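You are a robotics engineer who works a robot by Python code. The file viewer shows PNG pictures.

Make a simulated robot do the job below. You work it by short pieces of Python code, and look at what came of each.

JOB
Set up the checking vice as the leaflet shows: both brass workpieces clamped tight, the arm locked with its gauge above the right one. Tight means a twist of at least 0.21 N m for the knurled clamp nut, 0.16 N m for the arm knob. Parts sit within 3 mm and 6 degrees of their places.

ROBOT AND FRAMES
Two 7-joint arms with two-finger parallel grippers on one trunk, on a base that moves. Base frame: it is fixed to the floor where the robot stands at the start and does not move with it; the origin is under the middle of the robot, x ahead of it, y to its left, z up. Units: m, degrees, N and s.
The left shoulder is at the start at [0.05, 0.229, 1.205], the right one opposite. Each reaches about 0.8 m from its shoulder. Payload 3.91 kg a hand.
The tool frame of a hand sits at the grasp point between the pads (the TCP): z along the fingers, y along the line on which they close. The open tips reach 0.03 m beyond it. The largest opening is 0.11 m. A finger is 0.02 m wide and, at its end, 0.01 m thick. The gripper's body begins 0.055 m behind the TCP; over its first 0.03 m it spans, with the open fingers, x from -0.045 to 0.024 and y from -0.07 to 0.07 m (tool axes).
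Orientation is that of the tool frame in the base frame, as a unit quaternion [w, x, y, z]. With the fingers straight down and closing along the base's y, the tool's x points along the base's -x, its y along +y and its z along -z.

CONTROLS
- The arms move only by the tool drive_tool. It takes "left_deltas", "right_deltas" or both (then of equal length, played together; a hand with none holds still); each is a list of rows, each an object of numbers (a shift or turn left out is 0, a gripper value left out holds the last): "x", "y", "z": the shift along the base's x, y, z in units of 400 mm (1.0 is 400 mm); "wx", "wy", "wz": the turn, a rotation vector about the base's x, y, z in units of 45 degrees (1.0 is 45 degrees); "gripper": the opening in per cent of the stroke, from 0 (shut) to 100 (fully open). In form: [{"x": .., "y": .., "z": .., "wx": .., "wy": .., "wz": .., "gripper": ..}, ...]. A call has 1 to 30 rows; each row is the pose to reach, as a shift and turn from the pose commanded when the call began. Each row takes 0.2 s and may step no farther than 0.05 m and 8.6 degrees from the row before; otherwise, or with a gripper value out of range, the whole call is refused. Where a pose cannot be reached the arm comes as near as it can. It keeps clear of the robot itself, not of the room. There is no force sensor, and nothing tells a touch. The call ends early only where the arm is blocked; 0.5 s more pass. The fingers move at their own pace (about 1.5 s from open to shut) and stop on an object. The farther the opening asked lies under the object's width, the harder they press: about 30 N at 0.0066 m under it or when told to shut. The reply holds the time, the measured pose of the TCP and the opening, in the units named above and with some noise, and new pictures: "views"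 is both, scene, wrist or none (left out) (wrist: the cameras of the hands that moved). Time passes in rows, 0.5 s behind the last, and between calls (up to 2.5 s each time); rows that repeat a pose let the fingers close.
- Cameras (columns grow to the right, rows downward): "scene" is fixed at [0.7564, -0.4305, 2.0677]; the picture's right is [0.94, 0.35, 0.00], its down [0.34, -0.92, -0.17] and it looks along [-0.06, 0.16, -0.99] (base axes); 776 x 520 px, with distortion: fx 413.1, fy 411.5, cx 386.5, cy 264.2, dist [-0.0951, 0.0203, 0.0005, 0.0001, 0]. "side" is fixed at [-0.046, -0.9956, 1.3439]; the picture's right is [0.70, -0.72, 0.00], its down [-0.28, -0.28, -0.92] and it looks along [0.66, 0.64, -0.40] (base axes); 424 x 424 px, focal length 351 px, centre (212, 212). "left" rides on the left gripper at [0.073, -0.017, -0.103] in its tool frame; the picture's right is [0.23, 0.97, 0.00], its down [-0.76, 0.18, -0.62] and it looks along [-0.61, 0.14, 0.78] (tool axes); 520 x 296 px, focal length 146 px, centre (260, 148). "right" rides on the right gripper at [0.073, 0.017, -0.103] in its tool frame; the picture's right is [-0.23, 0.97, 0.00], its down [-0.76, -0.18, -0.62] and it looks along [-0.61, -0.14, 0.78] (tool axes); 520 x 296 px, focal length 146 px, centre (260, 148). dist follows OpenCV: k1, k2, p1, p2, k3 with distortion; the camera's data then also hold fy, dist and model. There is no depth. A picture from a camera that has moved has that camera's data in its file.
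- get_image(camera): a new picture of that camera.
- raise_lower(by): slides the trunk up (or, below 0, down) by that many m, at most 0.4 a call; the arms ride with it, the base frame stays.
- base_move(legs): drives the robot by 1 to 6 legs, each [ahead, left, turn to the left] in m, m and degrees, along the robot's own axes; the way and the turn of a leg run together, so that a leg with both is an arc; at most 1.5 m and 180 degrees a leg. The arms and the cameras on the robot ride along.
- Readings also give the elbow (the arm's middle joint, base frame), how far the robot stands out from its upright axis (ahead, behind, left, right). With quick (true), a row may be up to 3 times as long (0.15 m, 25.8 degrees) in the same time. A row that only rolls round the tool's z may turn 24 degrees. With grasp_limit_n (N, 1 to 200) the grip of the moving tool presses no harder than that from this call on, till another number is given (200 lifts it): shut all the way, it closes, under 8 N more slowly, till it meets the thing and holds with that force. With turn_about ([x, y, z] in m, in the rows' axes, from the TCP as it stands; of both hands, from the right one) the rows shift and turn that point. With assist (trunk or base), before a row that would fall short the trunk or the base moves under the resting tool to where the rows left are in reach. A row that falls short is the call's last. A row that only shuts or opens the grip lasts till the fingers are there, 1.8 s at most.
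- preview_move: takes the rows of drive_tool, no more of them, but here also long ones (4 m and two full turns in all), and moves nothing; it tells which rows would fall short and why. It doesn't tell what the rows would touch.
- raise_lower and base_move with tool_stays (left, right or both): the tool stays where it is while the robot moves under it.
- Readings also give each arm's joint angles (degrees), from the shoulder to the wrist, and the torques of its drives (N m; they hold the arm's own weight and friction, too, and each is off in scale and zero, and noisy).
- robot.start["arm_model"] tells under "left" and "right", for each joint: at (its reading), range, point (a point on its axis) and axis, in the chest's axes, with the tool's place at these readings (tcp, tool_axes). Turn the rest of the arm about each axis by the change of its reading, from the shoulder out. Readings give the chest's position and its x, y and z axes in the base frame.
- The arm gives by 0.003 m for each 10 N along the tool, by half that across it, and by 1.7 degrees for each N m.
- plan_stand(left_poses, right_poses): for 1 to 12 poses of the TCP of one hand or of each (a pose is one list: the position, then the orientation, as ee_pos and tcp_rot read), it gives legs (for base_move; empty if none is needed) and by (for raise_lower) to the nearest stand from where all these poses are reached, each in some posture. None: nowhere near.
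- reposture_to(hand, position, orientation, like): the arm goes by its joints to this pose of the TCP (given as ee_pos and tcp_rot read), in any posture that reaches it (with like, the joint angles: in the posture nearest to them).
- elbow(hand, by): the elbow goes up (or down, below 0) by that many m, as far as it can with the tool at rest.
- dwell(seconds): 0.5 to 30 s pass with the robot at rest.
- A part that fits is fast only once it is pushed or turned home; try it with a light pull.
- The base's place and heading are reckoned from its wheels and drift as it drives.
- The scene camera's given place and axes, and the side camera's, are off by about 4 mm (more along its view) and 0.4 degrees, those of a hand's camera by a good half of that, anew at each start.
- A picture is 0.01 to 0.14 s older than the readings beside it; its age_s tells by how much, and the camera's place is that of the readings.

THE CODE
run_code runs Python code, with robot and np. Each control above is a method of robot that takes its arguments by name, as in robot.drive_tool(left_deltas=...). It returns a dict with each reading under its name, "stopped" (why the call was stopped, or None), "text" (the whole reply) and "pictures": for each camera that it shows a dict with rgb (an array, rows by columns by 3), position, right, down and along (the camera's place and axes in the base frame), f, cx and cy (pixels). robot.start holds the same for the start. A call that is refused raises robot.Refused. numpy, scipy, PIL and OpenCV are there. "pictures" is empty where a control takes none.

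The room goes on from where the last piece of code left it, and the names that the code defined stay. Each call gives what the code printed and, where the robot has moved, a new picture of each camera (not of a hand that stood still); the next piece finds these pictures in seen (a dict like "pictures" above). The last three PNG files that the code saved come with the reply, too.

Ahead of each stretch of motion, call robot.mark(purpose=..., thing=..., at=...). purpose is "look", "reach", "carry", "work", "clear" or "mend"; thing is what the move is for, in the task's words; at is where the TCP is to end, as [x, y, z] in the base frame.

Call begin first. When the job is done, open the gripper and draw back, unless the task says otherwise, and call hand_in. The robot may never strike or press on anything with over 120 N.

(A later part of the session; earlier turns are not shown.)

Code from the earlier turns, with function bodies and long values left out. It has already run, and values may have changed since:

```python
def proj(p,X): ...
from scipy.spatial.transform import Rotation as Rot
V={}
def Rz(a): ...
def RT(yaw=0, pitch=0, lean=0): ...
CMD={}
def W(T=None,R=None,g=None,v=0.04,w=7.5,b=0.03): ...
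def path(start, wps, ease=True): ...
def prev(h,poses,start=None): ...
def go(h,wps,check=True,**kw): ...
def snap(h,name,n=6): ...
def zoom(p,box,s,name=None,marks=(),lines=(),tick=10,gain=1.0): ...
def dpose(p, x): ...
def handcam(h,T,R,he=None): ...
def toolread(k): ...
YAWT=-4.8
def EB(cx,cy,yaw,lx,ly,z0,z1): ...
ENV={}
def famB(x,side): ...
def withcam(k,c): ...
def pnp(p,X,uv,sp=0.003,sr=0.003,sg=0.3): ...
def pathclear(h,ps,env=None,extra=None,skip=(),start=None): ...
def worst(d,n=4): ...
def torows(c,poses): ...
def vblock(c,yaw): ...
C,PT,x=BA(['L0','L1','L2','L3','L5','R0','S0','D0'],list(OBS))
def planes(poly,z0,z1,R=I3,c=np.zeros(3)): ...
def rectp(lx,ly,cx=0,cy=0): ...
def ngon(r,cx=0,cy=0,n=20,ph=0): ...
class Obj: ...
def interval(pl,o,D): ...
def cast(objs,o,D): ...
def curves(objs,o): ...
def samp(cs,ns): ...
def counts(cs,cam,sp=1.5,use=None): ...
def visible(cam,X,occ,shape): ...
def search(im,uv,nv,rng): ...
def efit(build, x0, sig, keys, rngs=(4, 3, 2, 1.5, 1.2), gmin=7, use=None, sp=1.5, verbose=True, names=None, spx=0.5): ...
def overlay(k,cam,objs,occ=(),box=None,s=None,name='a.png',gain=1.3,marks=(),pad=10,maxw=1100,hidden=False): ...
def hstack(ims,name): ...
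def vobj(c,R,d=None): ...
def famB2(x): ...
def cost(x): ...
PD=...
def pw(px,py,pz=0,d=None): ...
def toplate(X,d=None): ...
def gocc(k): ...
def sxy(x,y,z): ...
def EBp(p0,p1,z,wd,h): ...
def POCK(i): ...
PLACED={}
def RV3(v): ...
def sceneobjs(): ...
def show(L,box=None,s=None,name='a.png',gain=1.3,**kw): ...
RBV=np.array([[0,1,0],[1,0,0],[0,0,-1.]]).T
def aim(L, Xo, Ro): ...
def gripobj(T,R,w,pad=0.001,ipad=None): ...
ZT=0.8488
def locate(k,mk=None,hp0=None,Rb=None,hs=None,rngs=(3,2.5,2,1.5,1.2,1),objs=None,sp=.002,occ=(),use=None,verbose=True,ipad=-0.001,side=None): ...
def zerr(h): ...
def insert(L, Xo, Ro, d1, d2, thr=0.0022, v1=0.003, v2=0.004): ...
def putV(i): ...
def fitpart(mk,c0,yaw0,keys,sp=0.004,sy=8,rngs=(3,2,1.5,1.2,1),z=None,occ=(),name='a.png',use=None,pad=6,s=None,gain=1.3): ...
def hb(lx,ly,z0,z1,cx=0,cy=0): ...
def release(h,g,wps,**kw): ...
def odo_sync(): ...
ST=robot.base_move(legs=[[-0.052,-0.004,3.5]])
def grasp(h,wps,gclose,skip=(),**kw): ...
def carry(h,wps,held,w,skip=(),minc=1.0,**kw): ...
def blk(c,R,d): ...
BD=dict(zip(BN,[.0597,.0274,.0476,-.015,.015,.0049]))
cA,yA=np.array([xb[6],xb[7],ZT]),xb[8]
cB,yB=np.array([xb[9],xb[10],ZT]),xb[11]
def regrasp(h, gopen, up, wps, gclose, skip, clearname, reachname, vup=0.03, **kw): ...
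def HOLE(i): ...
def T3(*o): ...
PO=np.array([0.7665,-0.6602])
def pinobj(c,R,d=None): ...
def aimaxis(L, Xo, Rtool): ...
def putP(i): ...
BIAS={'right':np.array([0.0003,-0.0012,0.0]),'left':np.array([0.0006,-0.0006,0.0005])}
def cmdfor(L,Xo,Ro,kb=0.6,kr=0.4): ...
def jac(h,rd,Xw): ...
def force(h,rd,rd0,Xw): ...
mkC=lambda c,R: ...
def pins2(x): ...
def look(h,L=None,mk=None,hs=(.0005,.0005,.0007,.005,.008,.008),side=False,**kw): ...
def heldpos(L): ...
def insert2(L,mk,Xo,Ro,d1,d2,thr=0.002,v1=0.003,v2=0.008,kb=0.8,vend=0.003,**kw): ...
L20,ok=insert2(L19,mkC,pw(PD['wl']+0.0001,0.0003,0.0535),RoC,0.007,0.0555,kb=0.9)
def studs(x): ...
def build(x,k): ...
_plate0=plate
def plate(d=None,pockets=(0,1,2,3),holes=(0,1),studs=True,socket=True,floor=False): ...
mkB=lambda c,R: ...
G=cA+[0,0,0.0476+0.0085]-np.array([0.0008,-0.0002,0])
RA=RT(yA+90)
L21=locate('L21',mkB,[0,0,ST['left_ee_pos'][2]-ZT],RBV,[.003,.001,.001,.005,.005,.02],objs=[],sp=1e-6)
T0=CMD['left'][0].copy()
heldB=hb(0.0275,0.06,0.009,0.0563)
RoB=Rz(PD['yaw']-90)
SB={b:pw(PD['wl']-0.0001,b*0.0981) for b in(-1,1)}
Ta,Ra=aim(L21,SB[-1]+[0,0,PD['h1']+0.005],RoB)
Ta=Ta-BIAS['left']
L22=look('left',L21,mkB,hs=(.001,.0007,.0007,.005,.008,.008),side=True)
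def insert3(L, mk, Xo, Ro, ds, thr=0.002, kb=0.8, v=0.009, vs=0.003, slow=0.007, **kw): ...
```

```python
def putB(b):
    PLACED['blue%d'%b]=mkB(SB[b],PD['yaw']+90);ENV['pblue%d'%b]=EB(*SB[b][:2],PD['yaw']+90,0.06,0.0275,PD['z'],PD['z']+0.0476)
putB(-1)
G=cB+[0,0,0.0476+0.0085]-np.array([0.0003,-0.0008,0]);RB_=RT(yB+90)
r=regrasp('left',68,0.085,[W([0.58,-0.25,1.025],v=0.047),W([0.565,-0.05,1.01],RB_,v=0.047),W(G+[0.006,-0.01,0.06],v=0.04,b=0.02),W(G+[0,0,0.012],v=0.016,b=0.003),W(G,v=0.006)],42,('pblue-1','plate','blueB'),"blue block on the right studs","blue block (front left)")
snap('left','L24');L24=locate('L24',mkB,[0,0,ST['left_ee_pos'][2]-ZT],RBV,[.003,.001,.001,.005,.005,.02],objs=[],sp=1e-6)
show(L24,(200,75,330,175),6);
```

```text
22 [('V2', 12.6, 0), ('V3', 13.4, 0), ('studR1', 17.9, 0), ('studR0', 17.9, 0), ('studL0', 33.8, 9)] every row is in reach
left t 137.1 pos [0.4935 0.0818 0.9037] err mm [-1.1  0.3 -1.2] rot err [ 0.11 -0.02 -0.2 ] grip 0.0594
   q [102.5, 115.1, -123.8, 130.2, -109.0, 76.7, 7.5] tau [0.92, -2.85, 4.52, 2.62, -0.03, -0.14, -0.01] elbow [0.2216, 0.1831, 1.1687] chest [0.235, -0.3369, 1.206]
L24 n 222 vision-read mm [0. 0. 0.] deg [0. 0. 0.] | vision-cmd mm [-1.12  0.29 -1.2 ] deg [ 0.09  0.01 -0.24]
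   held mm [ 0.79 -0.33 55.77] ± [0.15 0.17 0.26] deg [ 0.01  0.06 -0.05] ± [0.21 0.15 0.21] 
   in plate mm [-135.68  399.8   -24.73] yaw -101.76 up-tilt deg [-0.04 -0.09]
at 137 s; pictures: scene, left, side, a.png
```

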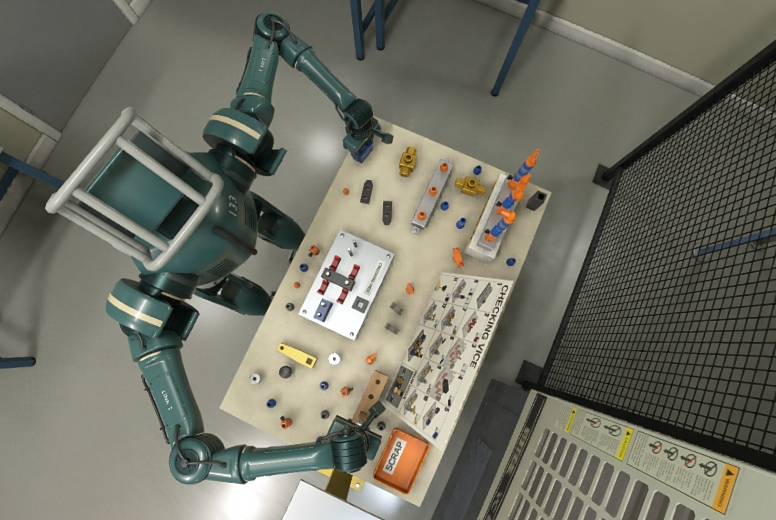

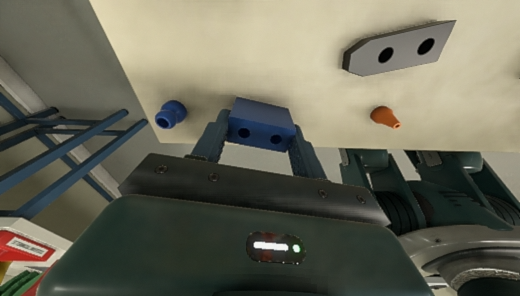

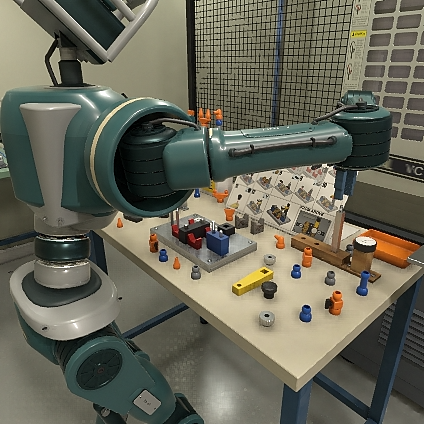

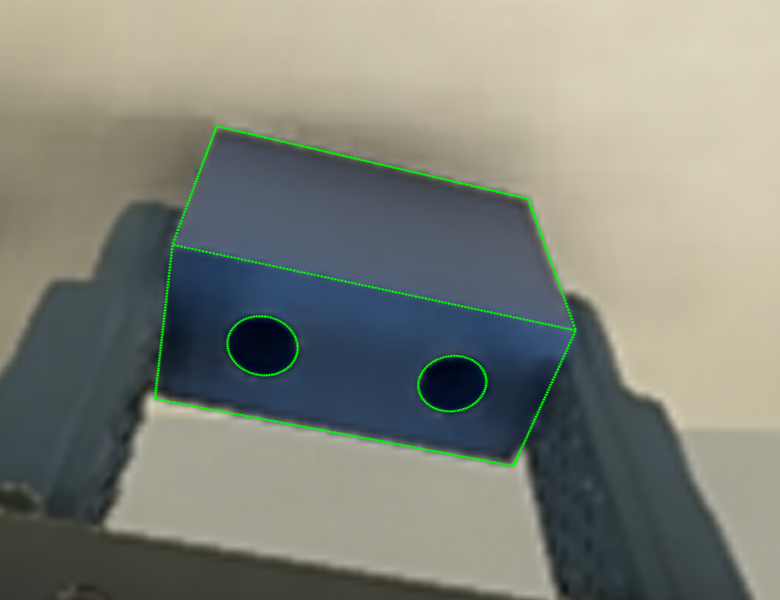

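```python
del ENV['blueB'];T0=CMD['left'][0].copy();L24['hR']=RBV.copy();BIAS['left']=np.array([0.0006,-0.0012,0.0008])
Ta,Ra=aim(L24,SB[1]+[0,0,PD['h1']+0.005],RoB);Ta=Ta-BIAS['left']
robot.mark(purpose="carry",thing="blue block onto the left studs",at=[float(v) for v in SB[1]+[0,0,0.056]])
carry('left',[W(T0+[0.002,0,0.05],v=0.022,b=0.025),W([0.565,-0.05,1.015],v=0.045),W(Ta+[0,0.02,0.024],Ra,v=0.04,b=0.015),W(Ta+[0,0,0.01],v=0.012,b=0.003),W(Ta,v=0.004)],heldB,0.06)
L25=look('left',L24,mkB,hs=(.001,.0007,.0007,.005,.008,.008));print('target',toplate(SB[1])*1e3)
show(L25,(170,20,370,175),4.5);
```

```text
16 [('studL0', 2.3, 15), ('studL1', 20.3, 15), ('cupFL', 41.5, 0), ('strapA', 55.0, 3), ('V0', 57.4, 15)] every row is in reach
left t 140.8 pos [ 0.5761 -0.2268  1.0153] err mm [-0.9  0.5 -0. ] rot err [ 0.22 -0.12 -0.13] grip 0.0596
   q [107.1, 43.9, -108.1, 130.3, -84.5, 77.7, 83.9] tau [10.1, -1.79, 5.16, -0.16, -0.18, -0.13, -0.03] elbow [0.5523, 0.0647, 1.2697] chest [0.2341, -0.3371, 1.2046]
L107 n 1339 vision-read mm [ 0.1  -0.3  -0.81] deg [-0.55 -0.3  -0.04] | vision-cmd mm [-0.85  0.24 -0.84] deg [-0.32 -0.48 -0.26]
   held mm [ 0.69 -0.18 55.99] ± [0.15 0.15 0.25] deg [-0.05  0.05 -0.02] ± [0.21 0.15 0.19] 
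   in plate mm [-25.88  98.99  85.84] yaw -90.24 up-tilt deg [-0.55  0.33]
target [-24.7  98.1   0. ]
at 141 s; pictures: scene, left, side, a.png
```

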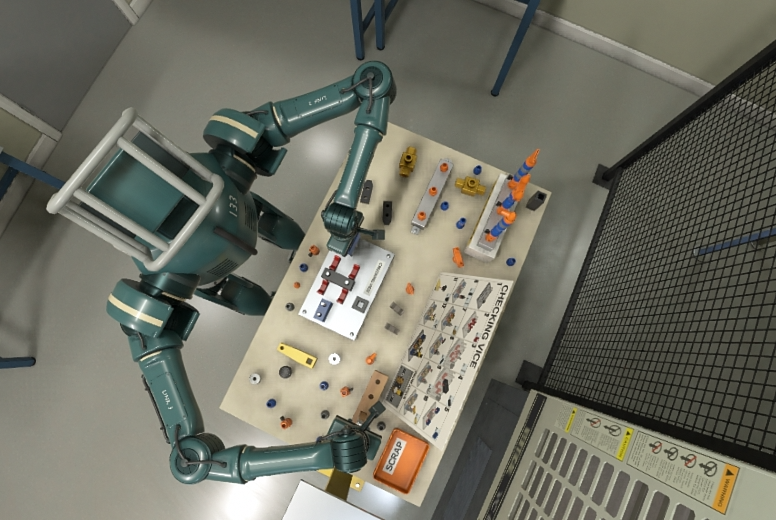

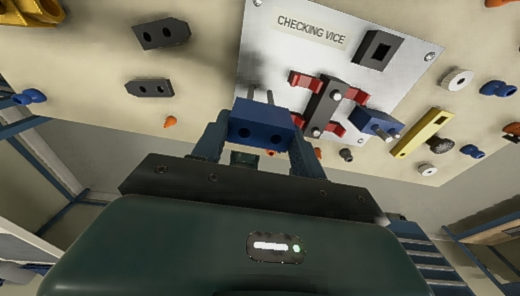

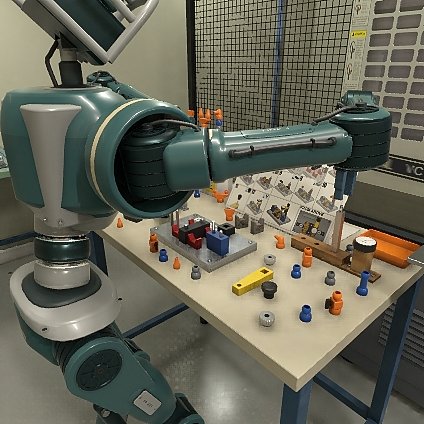

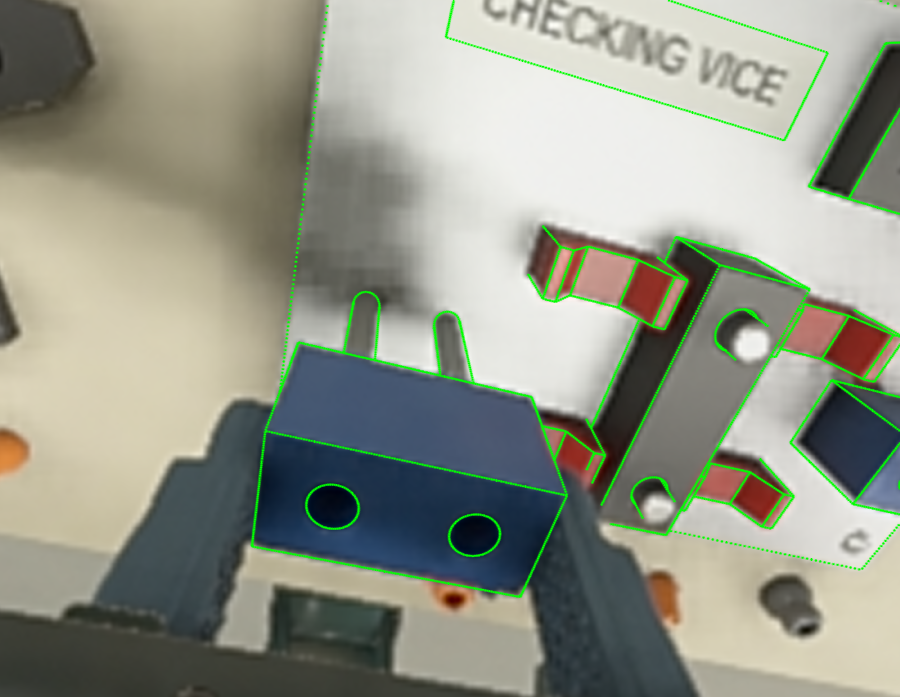

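```python
ROT0=np.radians([-0.2,0.03,0.08]);POS0={'left':np.array([0.0007,-0.0013,0.0005]),'right':np.array([0.0005,-0.0006,-0.0007])}
def locate(k,mk=None,hp0=None,Rb=None,hs=None,rngs=(3,2.5,2,1.5,1.2,1),objs=None,sp=.002,occ=(),use=None,verbose=True,ipad=-0.001,side=None,sr=0.0009):
    h=V[k]['cam'];T,R=toolread(k);w=V[k]['g'];so=sceneobjs() if objs is None else objs
    def tool(x): return T+x[:3],RV3(x[3:6])@R
    def b(x,kk):
        Tt,Rt=tool(x);o=[mk(Tt+Rt@x[6:9],Rt@RV3(x[9:12])@Rb)] if mk else []
        g=[gripobj(Tt,Rt,w,0.0006,ipad if mk else 0.0006)]+list(occ)
        if side and kk==side: return C['D0'],o,g+list(so)
        return handcam(h,Tt,Rt),list(so)+o,g
    x0=np.r_[POS0[h],ROT0,hp0 if mk else np.zeros(3),np.zeros(3)];sg=[sp]*3+[sr,sr,max(sr,0.002)]+(list(hs) if mk else [0]*6)
    if sp<1e-5: sg[3:6]=[1e-6]*3
    x=efit(b,x0,sg,[k]+([side] if side else []),rngs=rngs,verbose=False,use=use);Tt,Rt=tool(x);C[k]=handcam(h,Tt,Rt)
    res_=dict(k=k,h=h,T=Tt,R=Rt,Tr=T,Rr=R,hp=x[6:9],hR=RV3(x[9:12])@Rb if mk else None,b=b,x=x)
    if verbose:
        print(k,'n',len(efit.D[k][1]),'vis-read',np.round(x[:3]*1e3,2),np.round(np.degrees(x[3:6]),2),'| vis-cmd',np.round((Tt-V[k]['Tc'])*1e3,2),np.round(np.degrees(Rot.from_matrix(Rt@V[k]['Rc'].T).as_rotvec()),2))
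        if mk:
            Ro=Rz(PD['yaw']).T@Rt@res_['hR']
            print('   held',np.round(x[6:9]*1e3,2),'±',np.round(efit.sd[6:9]*1e3,1),'deg',np.round(np.degrees(x[9:12]),2),'| plate mm',np.round(toplate(Tt+Rt@x[6:9])*1e3,2),'yaw %.2f'%np.degrees(np.arctan2(Ro[1,0],Ro[0,0])),'tilt',np.round(np.degrees(Ro[:2,2]),2))
    return res_
def rep(h):
    r=ST;T=np.array(r[h+'_ee_pos']);print(h,'t',r['clock'],'pos',T,'err',np.round((T-CMD[h][0])*1000,1),'grip',r[h+'_grip_width'],'q',r[h+'_joint angles'],'tau',r[h+'_joint torques'])
La=locate(L25['k'],mkB,L24['hp'],RBV,(.001,.0007,.0007,.005,.008,.008),objs=[plate(pockets=(),holes=())],occ=list(PLACED.values()))
Lb=locate(L25['k'],mkB,L24['hp'],RBV,(.001,.0007,.0007,.005,.008,.008))
```

```text
L107 n 799 vis-read [ 0.62 -1.3   0.36] [-0.24  0.    0.07] | vis-cmd [-0.33 -0.76  0.33] [-0.01 -0.17 -0.15]
   held [ 0.69 -0.18 55.99] ± [0.1 0.2 0.3] deg [-0.05  0.05 -0.02] | plate mm [-25.59  98.31  87.  ] yaw -90.13 tilt [-0.22  0.05]
L107 n 1335 vis-read [ 0.75 -0.75 -0.02] [-0.33 -0.06 -0.06] | vis-cmd [-0.2  -0.2  -0.05] [-0.1  -0.24 -0.28]
   held [ 0.69 -0.18 55.99] ± [0.1 0.2 0.3] deg [-0.05  0.05 -0.02] | plate mm [-25.45  98.79  86.62] yaw -90.26 tilt [-0.29  0.13]
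at 141 s; pictures: none, as the robot has not moved
```

```python
_locate=locate
def locate(k,*a,objs=None,occ=(),**kw):
    if objs is None: objs=sceneobjs()[:1];occ=list(occ)+list(PLACED.values())
    return _locate(k,*a,objs=objs,occ=occ,**kw)
robot.mark(purpose="work",thing="slide the blue block down the left studs",at=[float(v) for v in SB[1]+[0,0,0.056]])
L26,ok=insert3(La,mkB,SB[1]+[0,0,PD['h1']],RoB,[0.0055,0.024,PD['h1']+0.002],kb=0.6)
```

```text
left t 142.1 pos [ 0.5779 -0.227   1.0044] err [ 0.1  0.5 -0.9] grip 0.0596 q [105.7, 43.5, -109.0, 130.0, -86.5, 76.8, 84.2] tau [10.62, -1.64, 5.43, 0.16, -0.12, -0.14, 0.02]
L108 n 805 vis-read [-0.21 -1.5   0.04] [-0.23 -0.    0.02] | vis-cmd [-0.07 -0.97 -0.9 ] [-0.09 -0.28 -0.2 ]
   held [ 0.61 -0.2  56.15] ± [0.1 0.1 0.3] deg [ 0.02  0.02 -0.02] | plate mm [-24.68  98.01  75.63] yaw -90.12 tilt [-0.23  0.05]
   >> short by -1.6 mm force [ 0.3  0.  -1.5]
left t 143.4 pos [ 0.5761 -0.2255  0.9856] err [-1.7  2.  -1.2] grip 0.0596 q [103.4, 43.3, -110.5, 129.9, -89.8, 75.3, 84.9] tau [10.43, -1.32, 5.48, 0.22, 0.0, -0.03, -0.07]
L109 n 844 vis-read [ 1.24 -2.45  0.55] [-0.24 -0.    0.17] | vis-cmd [-0.42 -0.42 -0.69] [-0.16 -0.33 -0.22]
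   held [ 0.71 -0.25 56.1 ] ± [0.1 0.1 0.2] deg [0.05 0.09 0.03] | plate mm [-24.92  98.5   57.39] yaw -90.17 tilt [-0.38  0.07]
   >> short by -1.3 mm force [ 0.8 -0.5 -2.2]
left t 145.6 pos [ 0.5778 -0.2279  0.9284] err [ 0.  -0.4  2.3] grip 0.0596 q [96.0, 41.1, -115.7, 127.1, -100.0, 70.1, 86.8] tau [9.67, -1.28, 5.24, 1.12, -0.14, -0.41, -0.07]
L110 n 1023 vis-read [-0.21 -1.23 -0.07] [-0.16  0.01  0.29] | vis-cmd [-0.17 -1.6   2.19] [-0.14 -0.27 -0.13]
   held [ 0.79 -0.43 56.08] ± [0.2 0.2 0.3] deg [-0.01  0.1   0.01] | plate mm [-24.55  97.55  -0.41] yaw -90.10 tilt [-0.41  0.07]
   >> short by 1.6 mm force [0.5 1.1 0.3]
at 146 s; pictures: scene, left, side
```

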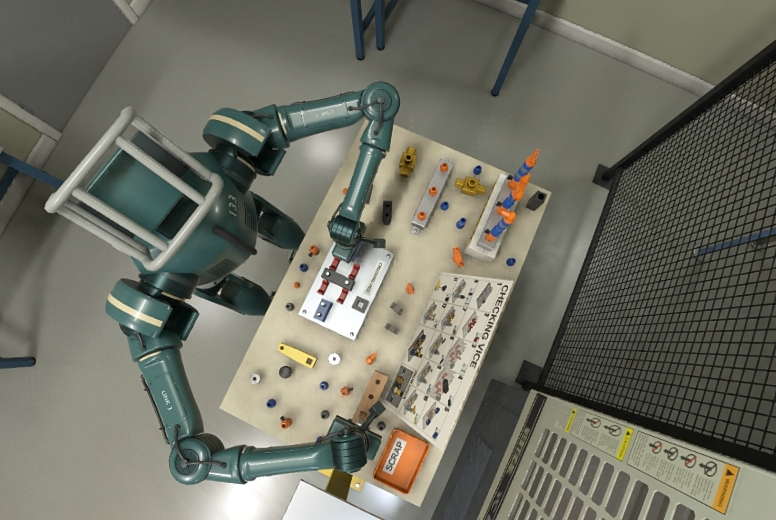

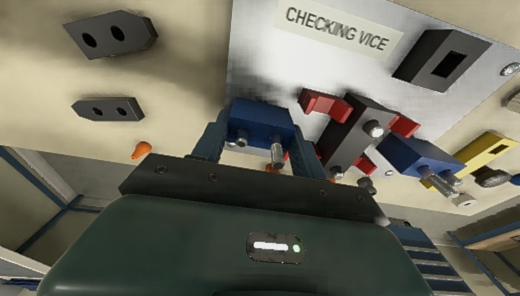

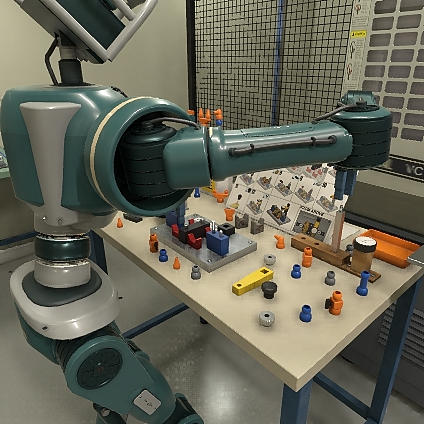

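```python
putB(1)
T0=CMD['left'][0].copy();wait=np.array([0.60,-0.04,1.10])
robot.mark(purpose="clear",thing="blue block on the left studs",at=[float(v) for v in wait])
wp=[W(T0+[0,0,0.03],v=0.018),W(T0+[0,0,0.09],v=0.03,b=0.03),W(wait,v=0.045,g=46)]
st=[T0,CMD['left'][1],68];ps=path(st,wp);print(pathclear('left',ps,start=st,skip=('pblue1','plate')),prev('left',ps))
release('left',68,wp);snap('left','L27')
snap('right','R17b');T,R=toolread('R17b');C['R17b']=handcam('right',T+POS0['right'],RV3(ROT0)@R);print('right now',T)
POST=dict(a=0.016,L=0.138,rs=0.0045,hs=0.0175)
def postobj(c,R,d=None):
    d=d or POST;o=Obj(c,R);o.prism(rectp(d['a'],d['a']),0,d['L']);o.cyl(0,0,d['rs'],d['L'],d['L']+d['hs'],e='tvb');return o
hold=Obj([0.7725,-0.612,0],YAWT).prism(rectp(0.04,0.162),ZT,0.8795,e='')
def build(x,k): return C[k],[postobj([x[0],x[1],x[3]-0.138],x[2],dict(a=x[4],L=0.138,rs=x[5],hs=x[6]))],gocc(k)+[hold]
xq=efit(build,[*PO,-4.8,0.9935,.016,.0045,.0175],[.002,.002,3,.001,.0003,.0005,.002],['R17b','L0','D0','R2'],rngs=(2.5,2,1.5,1.2,1),sp=.8,names='x y yaw ztop a rs hs'.split())
hstack([overlay('R17b',*build(xq,'R17b'),name=None,s=14,pad=10),zoom(V['R17b'],(245,65,285,125),14)],'a.png')
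```

```text
[('V0', 12.1, 0), ('V1', 13.9, 0), ('studL0', 16.7, 3), ('studL1', 18.8, 0), ('pcentre', 35.3, 0)] every row is in reach
left t 149.0 pos [ 0.5975 -0.0425  1.0984] err [-2.5 -2.5 -1.6] grip 0.0509 q [117.2, 79.7, -101.8, 126.6, -77.4, 99.2, 47.4] tau [6.7, -4.46, 5.19, -0.27, -0.14, -0.14, 0.02]
right now [ 0.7626 -0.6595  1.0656]
fit {'R17b': (177, 0.27), 'L0': (260, 0.28), 'D0': (191, 0.25), 'R2': (106, 0.32)}
  x 0.76616±6e-05, y -0.65993±8.5e-05, yaw -5.41±0.55, ztop 0.99399±0.00017, a 0.016422±9.3e-05, rs 0.0041192±8.7e-05, hs 0.016019±0.00031
at 149 s; pictures: scene, left, side, a.png
```

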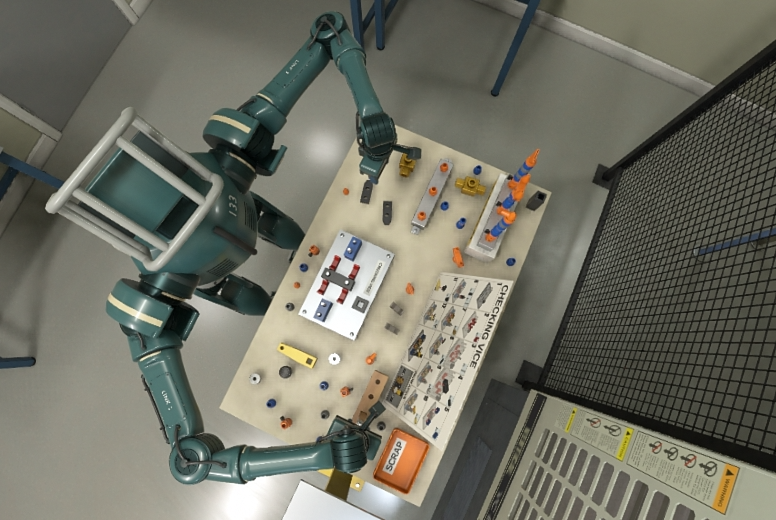

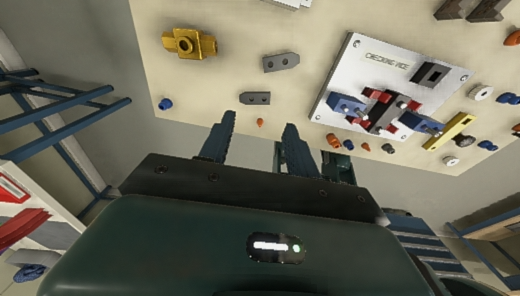

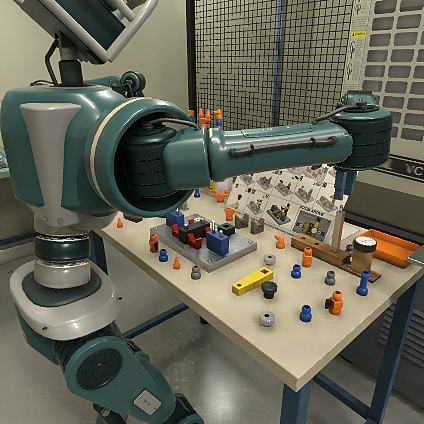

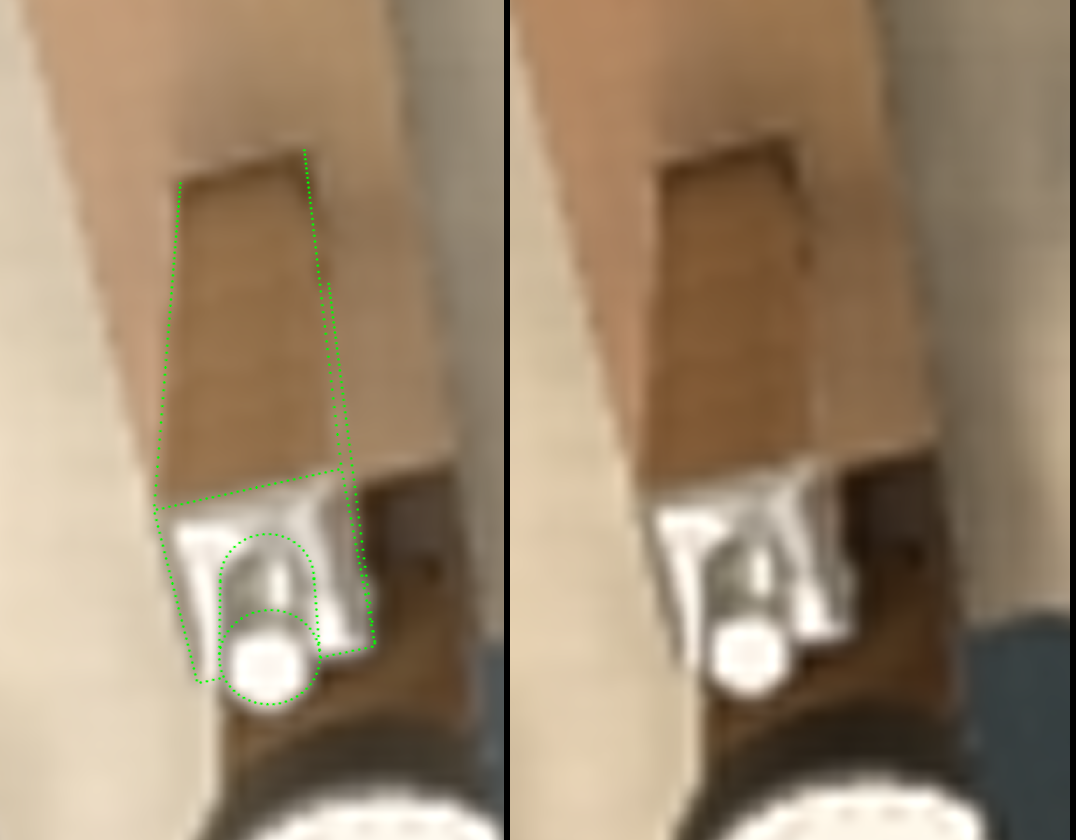

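```python
PO=np.array([xq[0],xq[1]]);G=np.r_[PO,0.976]-np.array([0.0005,-0.0006,0])
robot.mark(purpose="reach",thing="square column",at=[float(v) for v in G])
r=grasp('right',[W(G+[0,0,0.06],RT(-95),v=0.015,b=0.003),W(G+[0,0,0.012],v=0.016,b=0.002),W(G,v=0.006)],0,skip=('post','poststub'))
snap('right','R18');T,R=toolread('R18');C['R18']=handcam('right',T+POS0['right'],RV3(ROT0)@R)
hstack([overlay('R18',*build(xq,'R18'),box=(230,70,295,175),s=8,name=None),zoom(V['R18'],(230,70,295,175),8)],'a.png')
```

```text
8 [('gauge', 43.7, 7), ('valveR1', 49.6, 7), ('greyB', 66.2, 7), ('holder', 66.5, 7), ('leaflet', 66.7, 7)] every row is in reach
right t 151.6 pos [ 0.766  -0.6591  0.9775] err [0.3 0.2 1.5] grip 0.0158 q [89.0, 40.8, -95.9, 73.5, -88.7, 83.6, -57.9] tau [16.29, -0.97, 7.35, -0.83, -0.33, -0.28, -0.1]
at 152 s; pictures: scene, right, side, a.png
```

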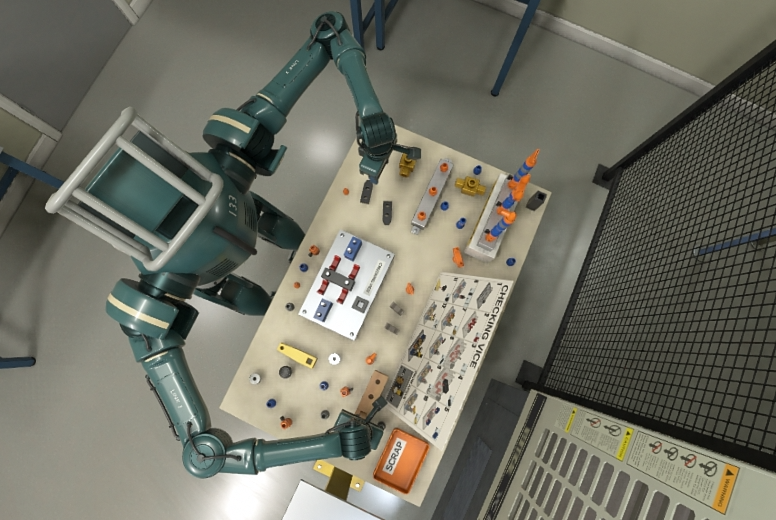

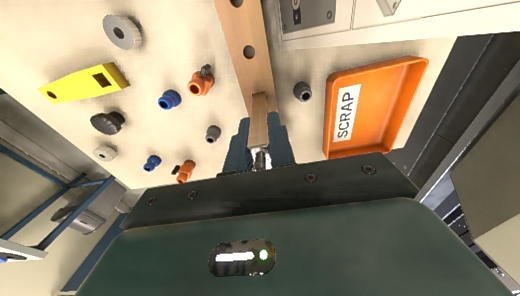

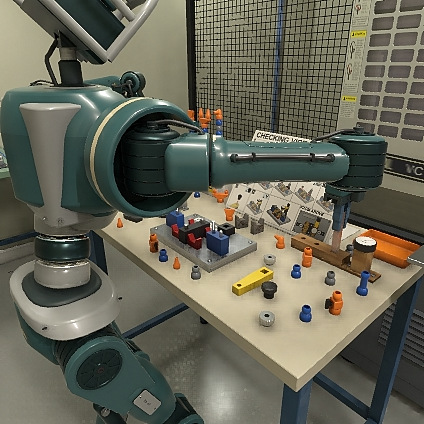

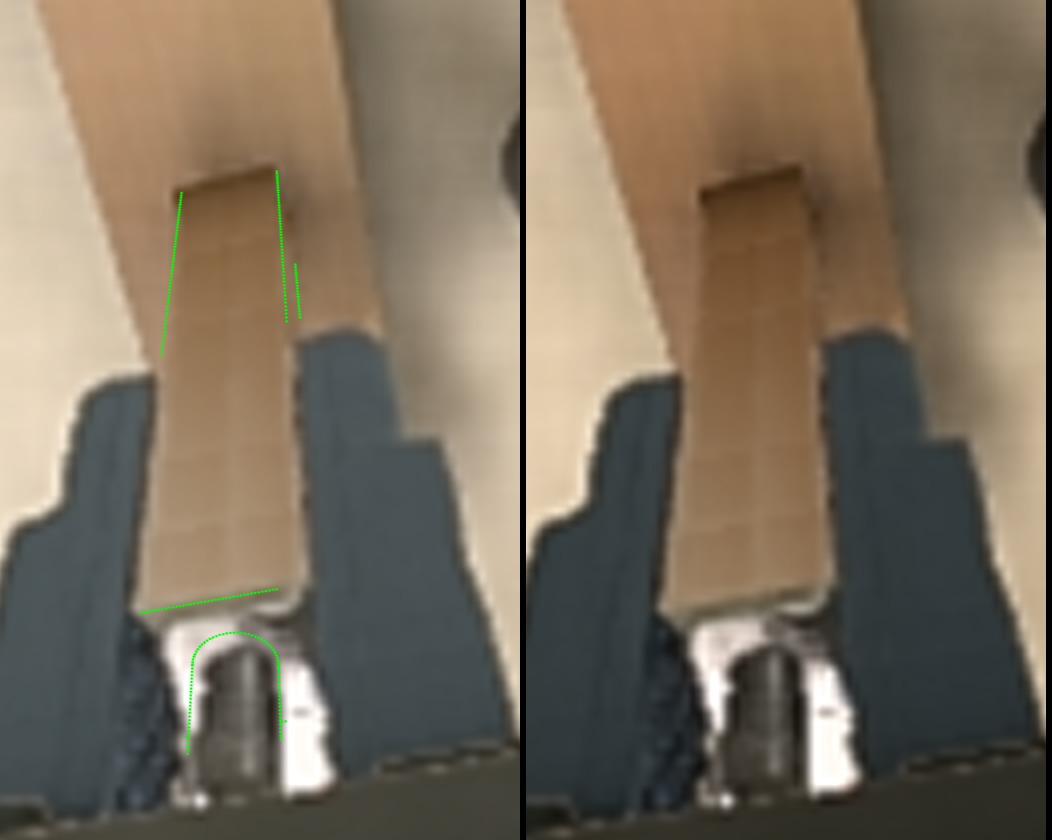

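```python
del ENV['post'],ENV['poststub'];T0=CMD['right'][0].copy();heldQ=hb(0.016,0.016,0,0.127)
SOCK=pw(PD['kx'],-PD['ps'],PD['kh']);Ta=SOCK+[0,0,0.131]-BIAS['right']
robot.mark(purpose="carry",thing="square column into the socket",at=[float(v) for v in SOCK+[0,0,0.10]])
carry('right',[W(T0+[0,0,0.034],v=0.011,b=0.003),W(T0+[0,0,0.088],v=0.025,b=0.02),W([0.70,-0.48,1.066],v=0.045),W(Ta+[0.004,-0.008,0.03],v=0.035,b=0.015),W(Ta+[0,0,0.01],v=0.012,b=0.003),W(Ta,v=0.004)],heldQ,0.016,skip=('holder',))
Lq=look('right');k=Lq['k'];snap('side','D30',6)
hstack([zoom(V[k],(230,60,295,175),7,gain=1.3),zoom(V['D30'],(205,170,250,245),11,gain=1.3)],'a.png')
```

```text
18 [('socket', 4.1, 17), ('plate', 28.1, 17), ('pcentre', 36.8, 15), ('valveR1', 37.1, 7), ('V3', 40.7, 16)] every row is in reach
right t 155.6 pos [ 0.6533 -0.3724  1.0265] err [-0.7 -1.  -1.3] grip 0.0158 q [94.9, 14.9, -93.4, 96.3, -85.7, 87.2, -9.3] tau [14.9, 0.57, 8.18, -0.37, -0.16, 0.06, -0.01]
R111 n 400 vis-read [ 0.48  0.4  -0.56] [-0.18  0.02  0.13] | vis-cmd [-0.27 -0.61 -1.89] [-0.07 -0.07  0.33]
at 156 s; pictures: scene, right, side, a.png
```

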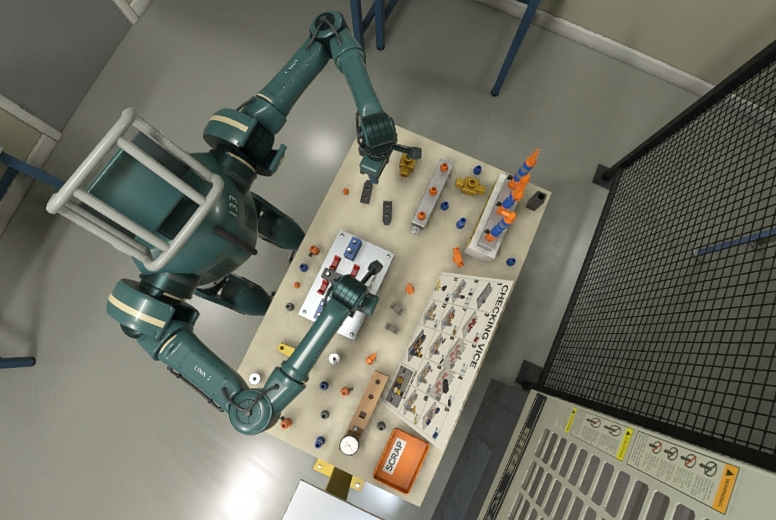

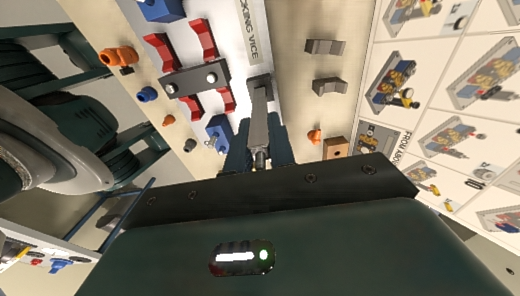

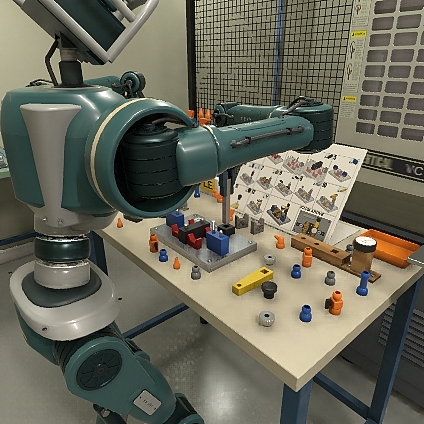

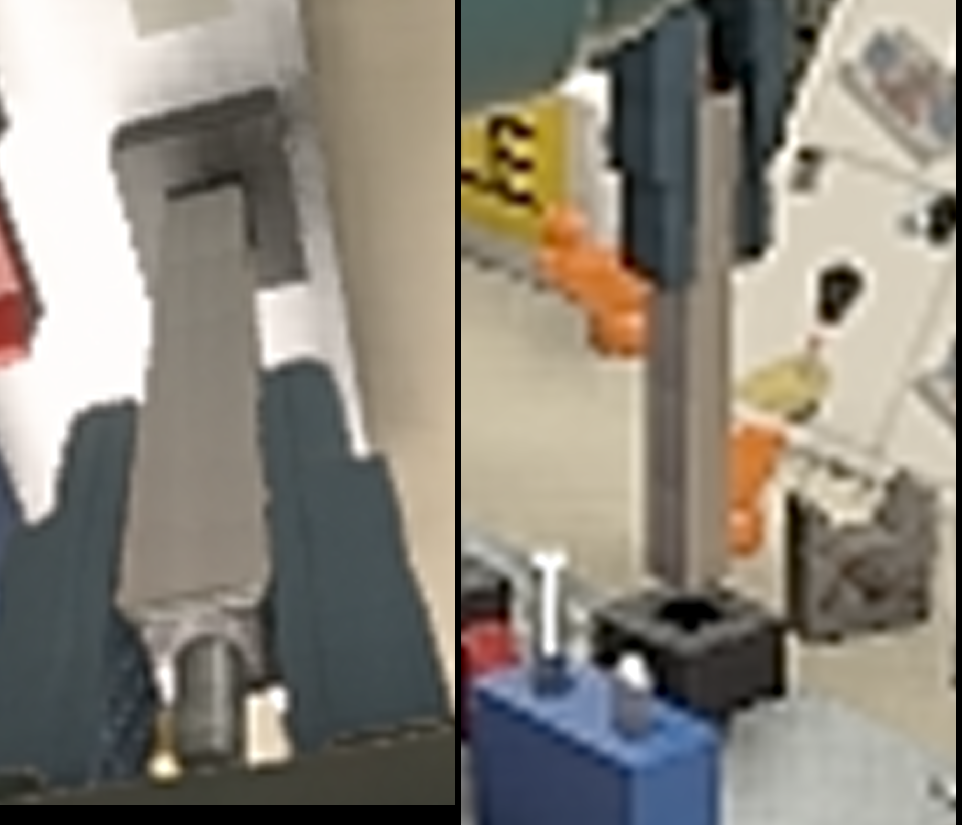

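```python
POST.update(a=0.016,rs=0.004,hs=0.016)
def postobj(c,R,d=None):
    d=d or POST;o=Obj(c,R);o.prism(rectp(d['a'],d['a']),0.0015,d['L']-0.002,e='tv');o.loop(rectp(d['a'],d['a']),0.0015);o.cyl(0,0,d['rs'],d['L']-0.002,d['L']+d['hs'],e='v');return o
def joint(k,kd,mkd,x0,sg,names,Rb,rngs=(2.5,2,1.5,1.2,1),ipad=0,gmin=6,extra=()):
    # x: held pos(3), held rot(3), shape...; tool and side camera are fitted on the plate
    h=V[k]['cam'];T,R=toolread(k);n=len(x0);pl=sceneobjs()[:1]+list(extra)
    def b(x,kk):
        Tt,Rt=T+x[n:n+3],RV3(x[n+3:n+6])@R;o=mkd(Tt+Rt@x[:3],Rt@RV3(x[3:6])@Rb,x[6:n])
        cam=handcam(h,Tt,Rt) if kk==k else dpose(C['D0'],np.r_[0,0,0,x[n+6:n+9]])
        return cam,pl+[o],[gripobj(Tt,Rt,V[k]['g'],0.0006,ipad)]+list(PLACED.values())
    x=efit(b,np.r_[x0,POS0[h],ROT0,0,0,0],list(sg)+[.002]*3+[.0009,.0009,.002]+[.001]*3,[k,kd],rngs=rngs,sp=1,gmin=gmin,verbose=False)
    Tt,Rt=T+x[n:n+3],RV3(x[n+3:n+6])@R;C[k]=handcam(h,Tt,Rt)
    L=dict(k=k,h=h,T=Tt,R=Rt,hp=x[:3],hR=RV3(x[3:6])@Rb,b=lambda x_,kk:b(x_,kk or k),x=x);Ro=Rz(PD['yaw']).T@Rt@L['hR']
    print('vis-cmd',np.round((Tt-V[k]['Tc'])*1e3,2),'held',np.round(x[:3]*1e3,2),'±',np.round(efit.sd[:3]*1e3,2),'deg',np.round(np.degrees(x[3:6]),2),dict(zip(names,np.round(x[6:n],4))),'side',np.round(x[n+6:]*1e3,2))
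    print('  plate mm',np.round(toplate(heldpos(L))*1e3,2),'yaw %.2f'%np.degrees(np.arctan2(Ro[1,0],Ro[0,0])),'tilt',np.round(np.degrees(Ro[:2,2]),2))
    return L
mkQd=lambda c,R,s:postobj(c,R,dict(POST,L=s[0]))
Lq=joint(k,'D30',mkQd,[0,0,0.1215,0,0,0,0.139],[.002,.0005,.003,.003,.012,.008,.003],['L'],RBV);print('target',toplate(SOCK)*1e3)
hstack([show(Lq,(238,68,285,160),s=9,name=None),overlay('D30',*Lq['b'](Lq['x'],'D30'),box=(210,175,245,240),s=13,name=None)],'a.png')
```

```text
vis-cmd [-0.3  -0.61 -1.94] held [ -0.06  -0.   122.35] ± [0.25 0.13 0.65] deg [ 0.04 -0.19  0.27] {'L': np.float64(0.1415)} side [-0.23 -0.01 -0.63]
  plate mm [ 63.07 -38.66  30.87] yaw 0.10 tilt [-0.04  0.25]
target [ 63.5375 -39.      24.1663]
at 156 s; pictures: a.png
```

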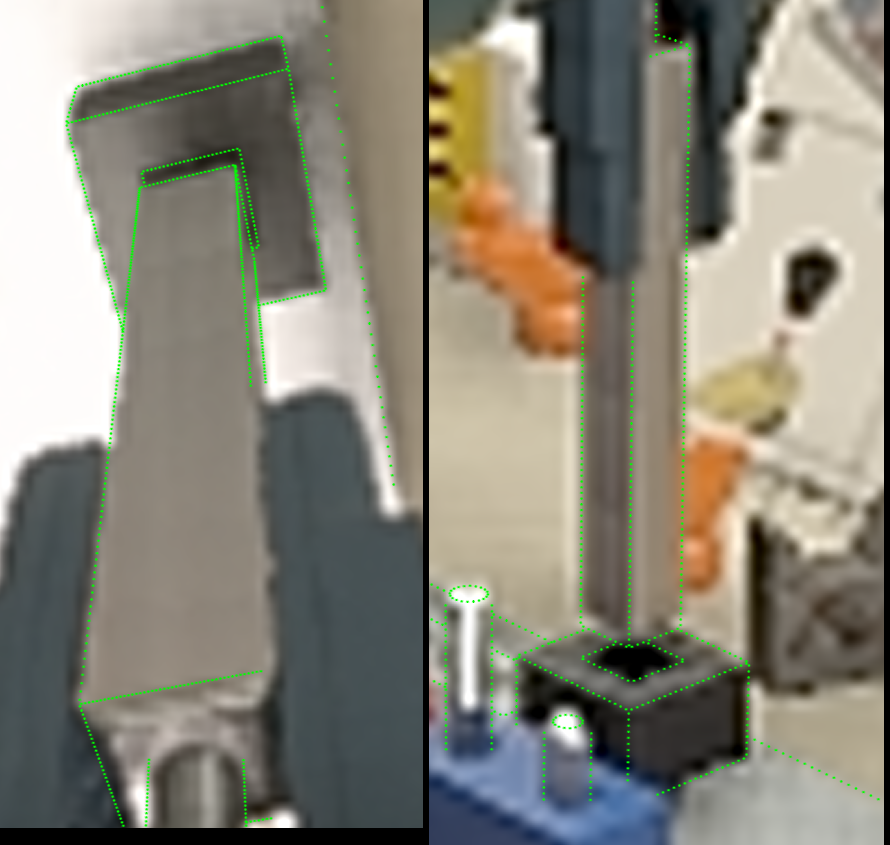

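```python
POST['L']=0.1415
robot.mark(purpose="work",thing="press the square column into the socket",at=[float(v) for v in SOCK+[0,0,0.098]])
RoQ=Rz(PD['yaw'])
Lq2,ok=insert3(Lq,postobj,SOCK,RoQ,[0.006,0.0265],kb=0.7,ipad=0,hs=(.0004,.0003,.0003,.002,.003,.003))
hstack([show(Lq2,(228,60,295,160),s=8,name=None)],'a.png')
```

```text
right t 157.0 pos [ 0.6552 -0.372   1.0173] err [0.9 0.1 2.8] grip 0.0158 q [93.9, 14.7, -94.2, 95.9, -86.7, 86.3, -9.5] tau [12.93, -0.73, 6.41, -0.74, -0.31, 0.01, -0.13]
R112 n 510 vis-read [ 0.23 -0.01 -1.46] [-0.18  0.02  0.13] | vis-cmd [1.08 0.13 1.3 ] [-0.25 -0.16  0.17]
   held [ -0.19   0.03 122.26] ± [0.3 0.1 0.3] deg [-0.02  0.04  0.02] | plate mm [ 65.   -38.57  20.92] yaw 0.02 tilt [-0.17  0.17]
   >> short by 2.8 mm force [-0.5 -0.1  5.8]
NOT ENTERED
at 157 s; pictures: scene, right, side, a.png
```

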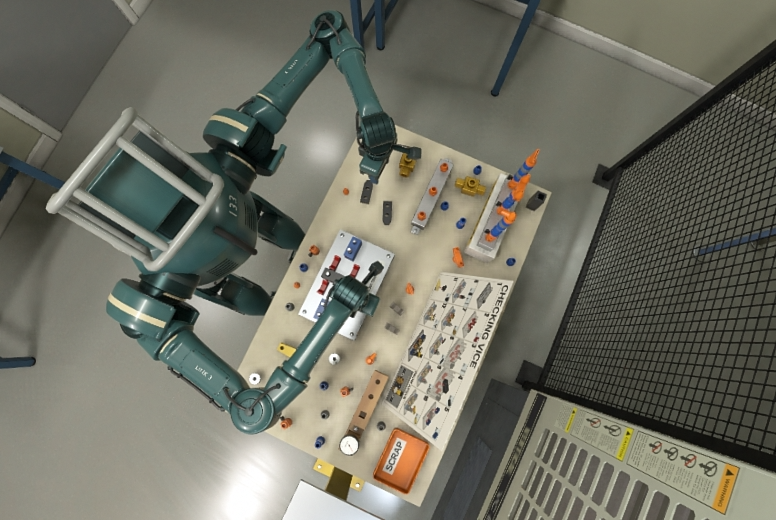

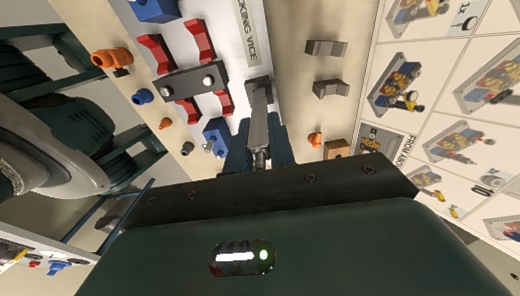

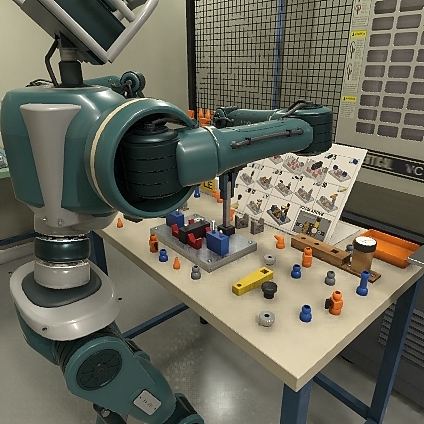

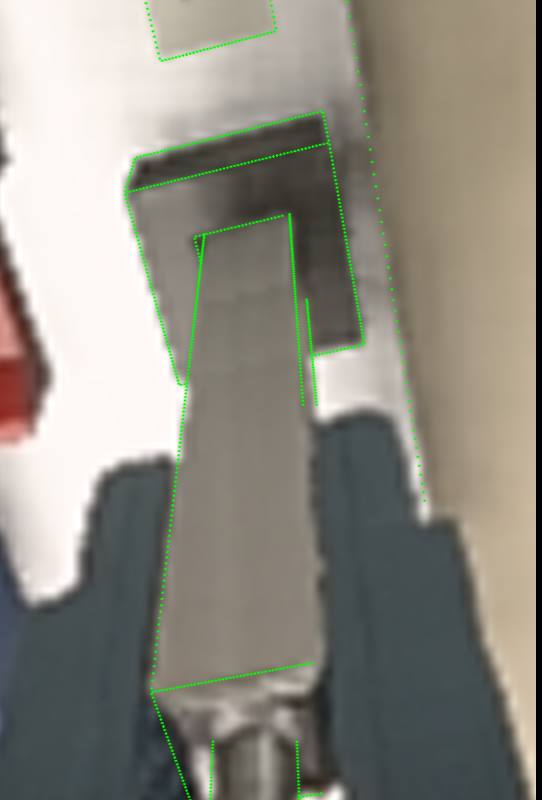

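```python
def nudge(h,dplate,up,down=0.0,v=0.002):
    T0=CMD[h][0].copy();d=Rz(PD['yaw'])@np.r_[dplate,0]
    return go(h,[W(T0+d*0.6+[0,0,up],v=0.003,b=0),W(T0+d+[0,0,up*0.85],v=0.003,b=0),W(T0+d-[0,0,down],v=v)],check=False)
robot.mark(purpose="mend",thing="centre the column on the socket",at=[float(v) for v in SOCK+[0,0,0.115]])
rdq=V[Lq['k']]['rd']
nudge('right',[-0.0014,-0.0004],0.003,0.001)
hq=dict(ipad=0,hs=(.0004,.0003,.0003,.002,.003,.003))
Lq3=look('right',Lq,postobj,**hq);print(force('right',ST,rdq,SOCK))
if heldpos(Lq3)[2]<SOCK[2]-0.0055:
    robot.mark(purpose="work",thing="press the square column into the socket",at=[float(v) for v in SOCK+[0,0,0.098]])
    dz=heldpos(Lq3)[2]-(SOCK[2]-0.0265);T0=CMD['right'][0].copy()
    go('right',[W(T0-[0,0,dz-0.006],v=0.006,b=0.001),W(T0-[0,0,dz],v=0.003)],check=False)
    Lq3=look('right',Lq,postobj,**hq);print(force('right',ST,rdq,SOCK))
```

```text
right t 158.2 pos [ 0.6533 -0.3721  1.014 ] err [0.4 0.3 0.5] grip 0.0158 q [93.7, 14.9, -94.4, 96.3, -86.9, 86.1, -9.3] tau [14.37, 0.37, 8.45, -0.61, -0.22, -0.07, -0.08]
R113 n 516 vis-read [ 0.73 -0.48 -0.59] [-0.19  0.02  0.09] | vis-cmd [ 1.11 -0.17 -0.13] [-0.28 -0.1   0.26]
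   held [ -0.1   -0.03 122.3 ] ± [0.3 0.1 0.3] deg [0.02 0.02 0.02] | plate mm [ 63.47 -39.24  18.45] yaw 0.11 tilt [-0.07  0.23]
(array([-0.2965, -0.406 ,  0.4423]), array([-0.45, -0.1 ,  0.26, -0.19, -0.  ,  0.01, -0.07]))
right t 159.9 pos [ 0.6526 -0.3723  0.9938] err [-0.3  0.1  1. ] grip 0.0158 q [91.7, 14.9, -95.9, 96.5, -89.2, 84.2, -9.0] tau [14.79, -0.38, 8.44, -0.5, 0.0, 0.15, -0.13]
R114 n 510 vis-read [ 0.95 -0.52 -1.88] [-0.19  0.01  0.13] | vis-cmd [ 0.63 -0.41 -0.85] [-0.21 -0.13  0.24]
   held [ -0.09  -0.09 122.31] ± [0.3 0.1 0.3] deg [0.02 0.03 0.01] | plate mm [ 63.01 -39.37  -3.05] yaw 0.10 tilt [-0.09  0.14]
(array([ 0.6385,  0.0511, -0.7147]), array([-0.18, -0.85,  0.11, -0.32, -0.01,  0.03, -0.12]))
at 160 s; pictures: scene, right, side
```

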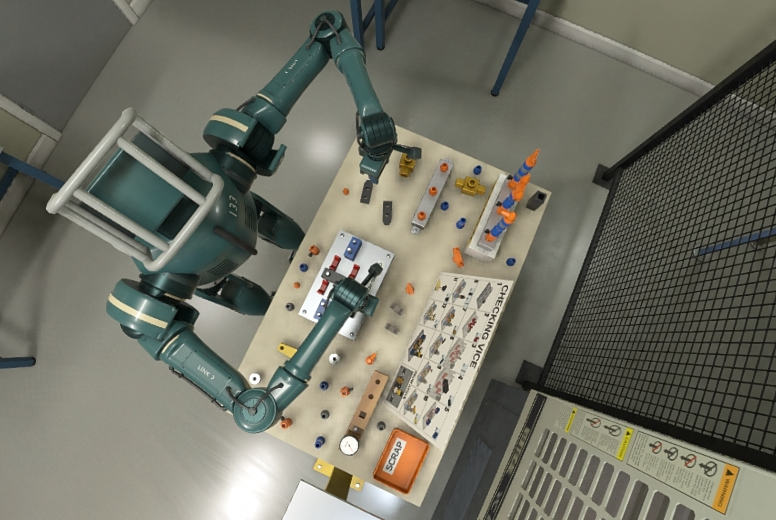

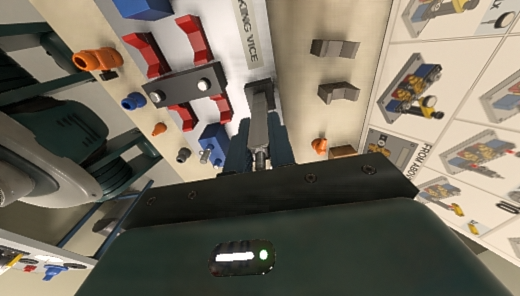

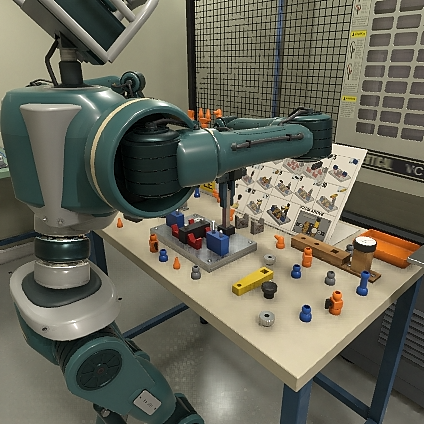

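```python
ims=[]
for k in('R7','R8',L20['k']):
    ln=[]
    for z,col in((PD['kh'],(255,255,0)),(0,(0,255,255)),(-0.007,(255,0,255)),(-0.014,(0,255,0))):
        P_=rectp(0.017,0.017,PD['kx'],-PD['ps']);P_=np.r_[P_,P_[:1]];ln.append((proj(C[k],np.array([pw(a,b,z) for a,b in P_])),col))
    u,v=proj(C[k],SOCK).astype(int);ims.append(zoom(V[k],(u-18,v-22,u+18,v+22),13,lines=ln,gain=2.2))
hstack(ims,'a.png')
```

```text
at 160 s; pictures: a.png
```

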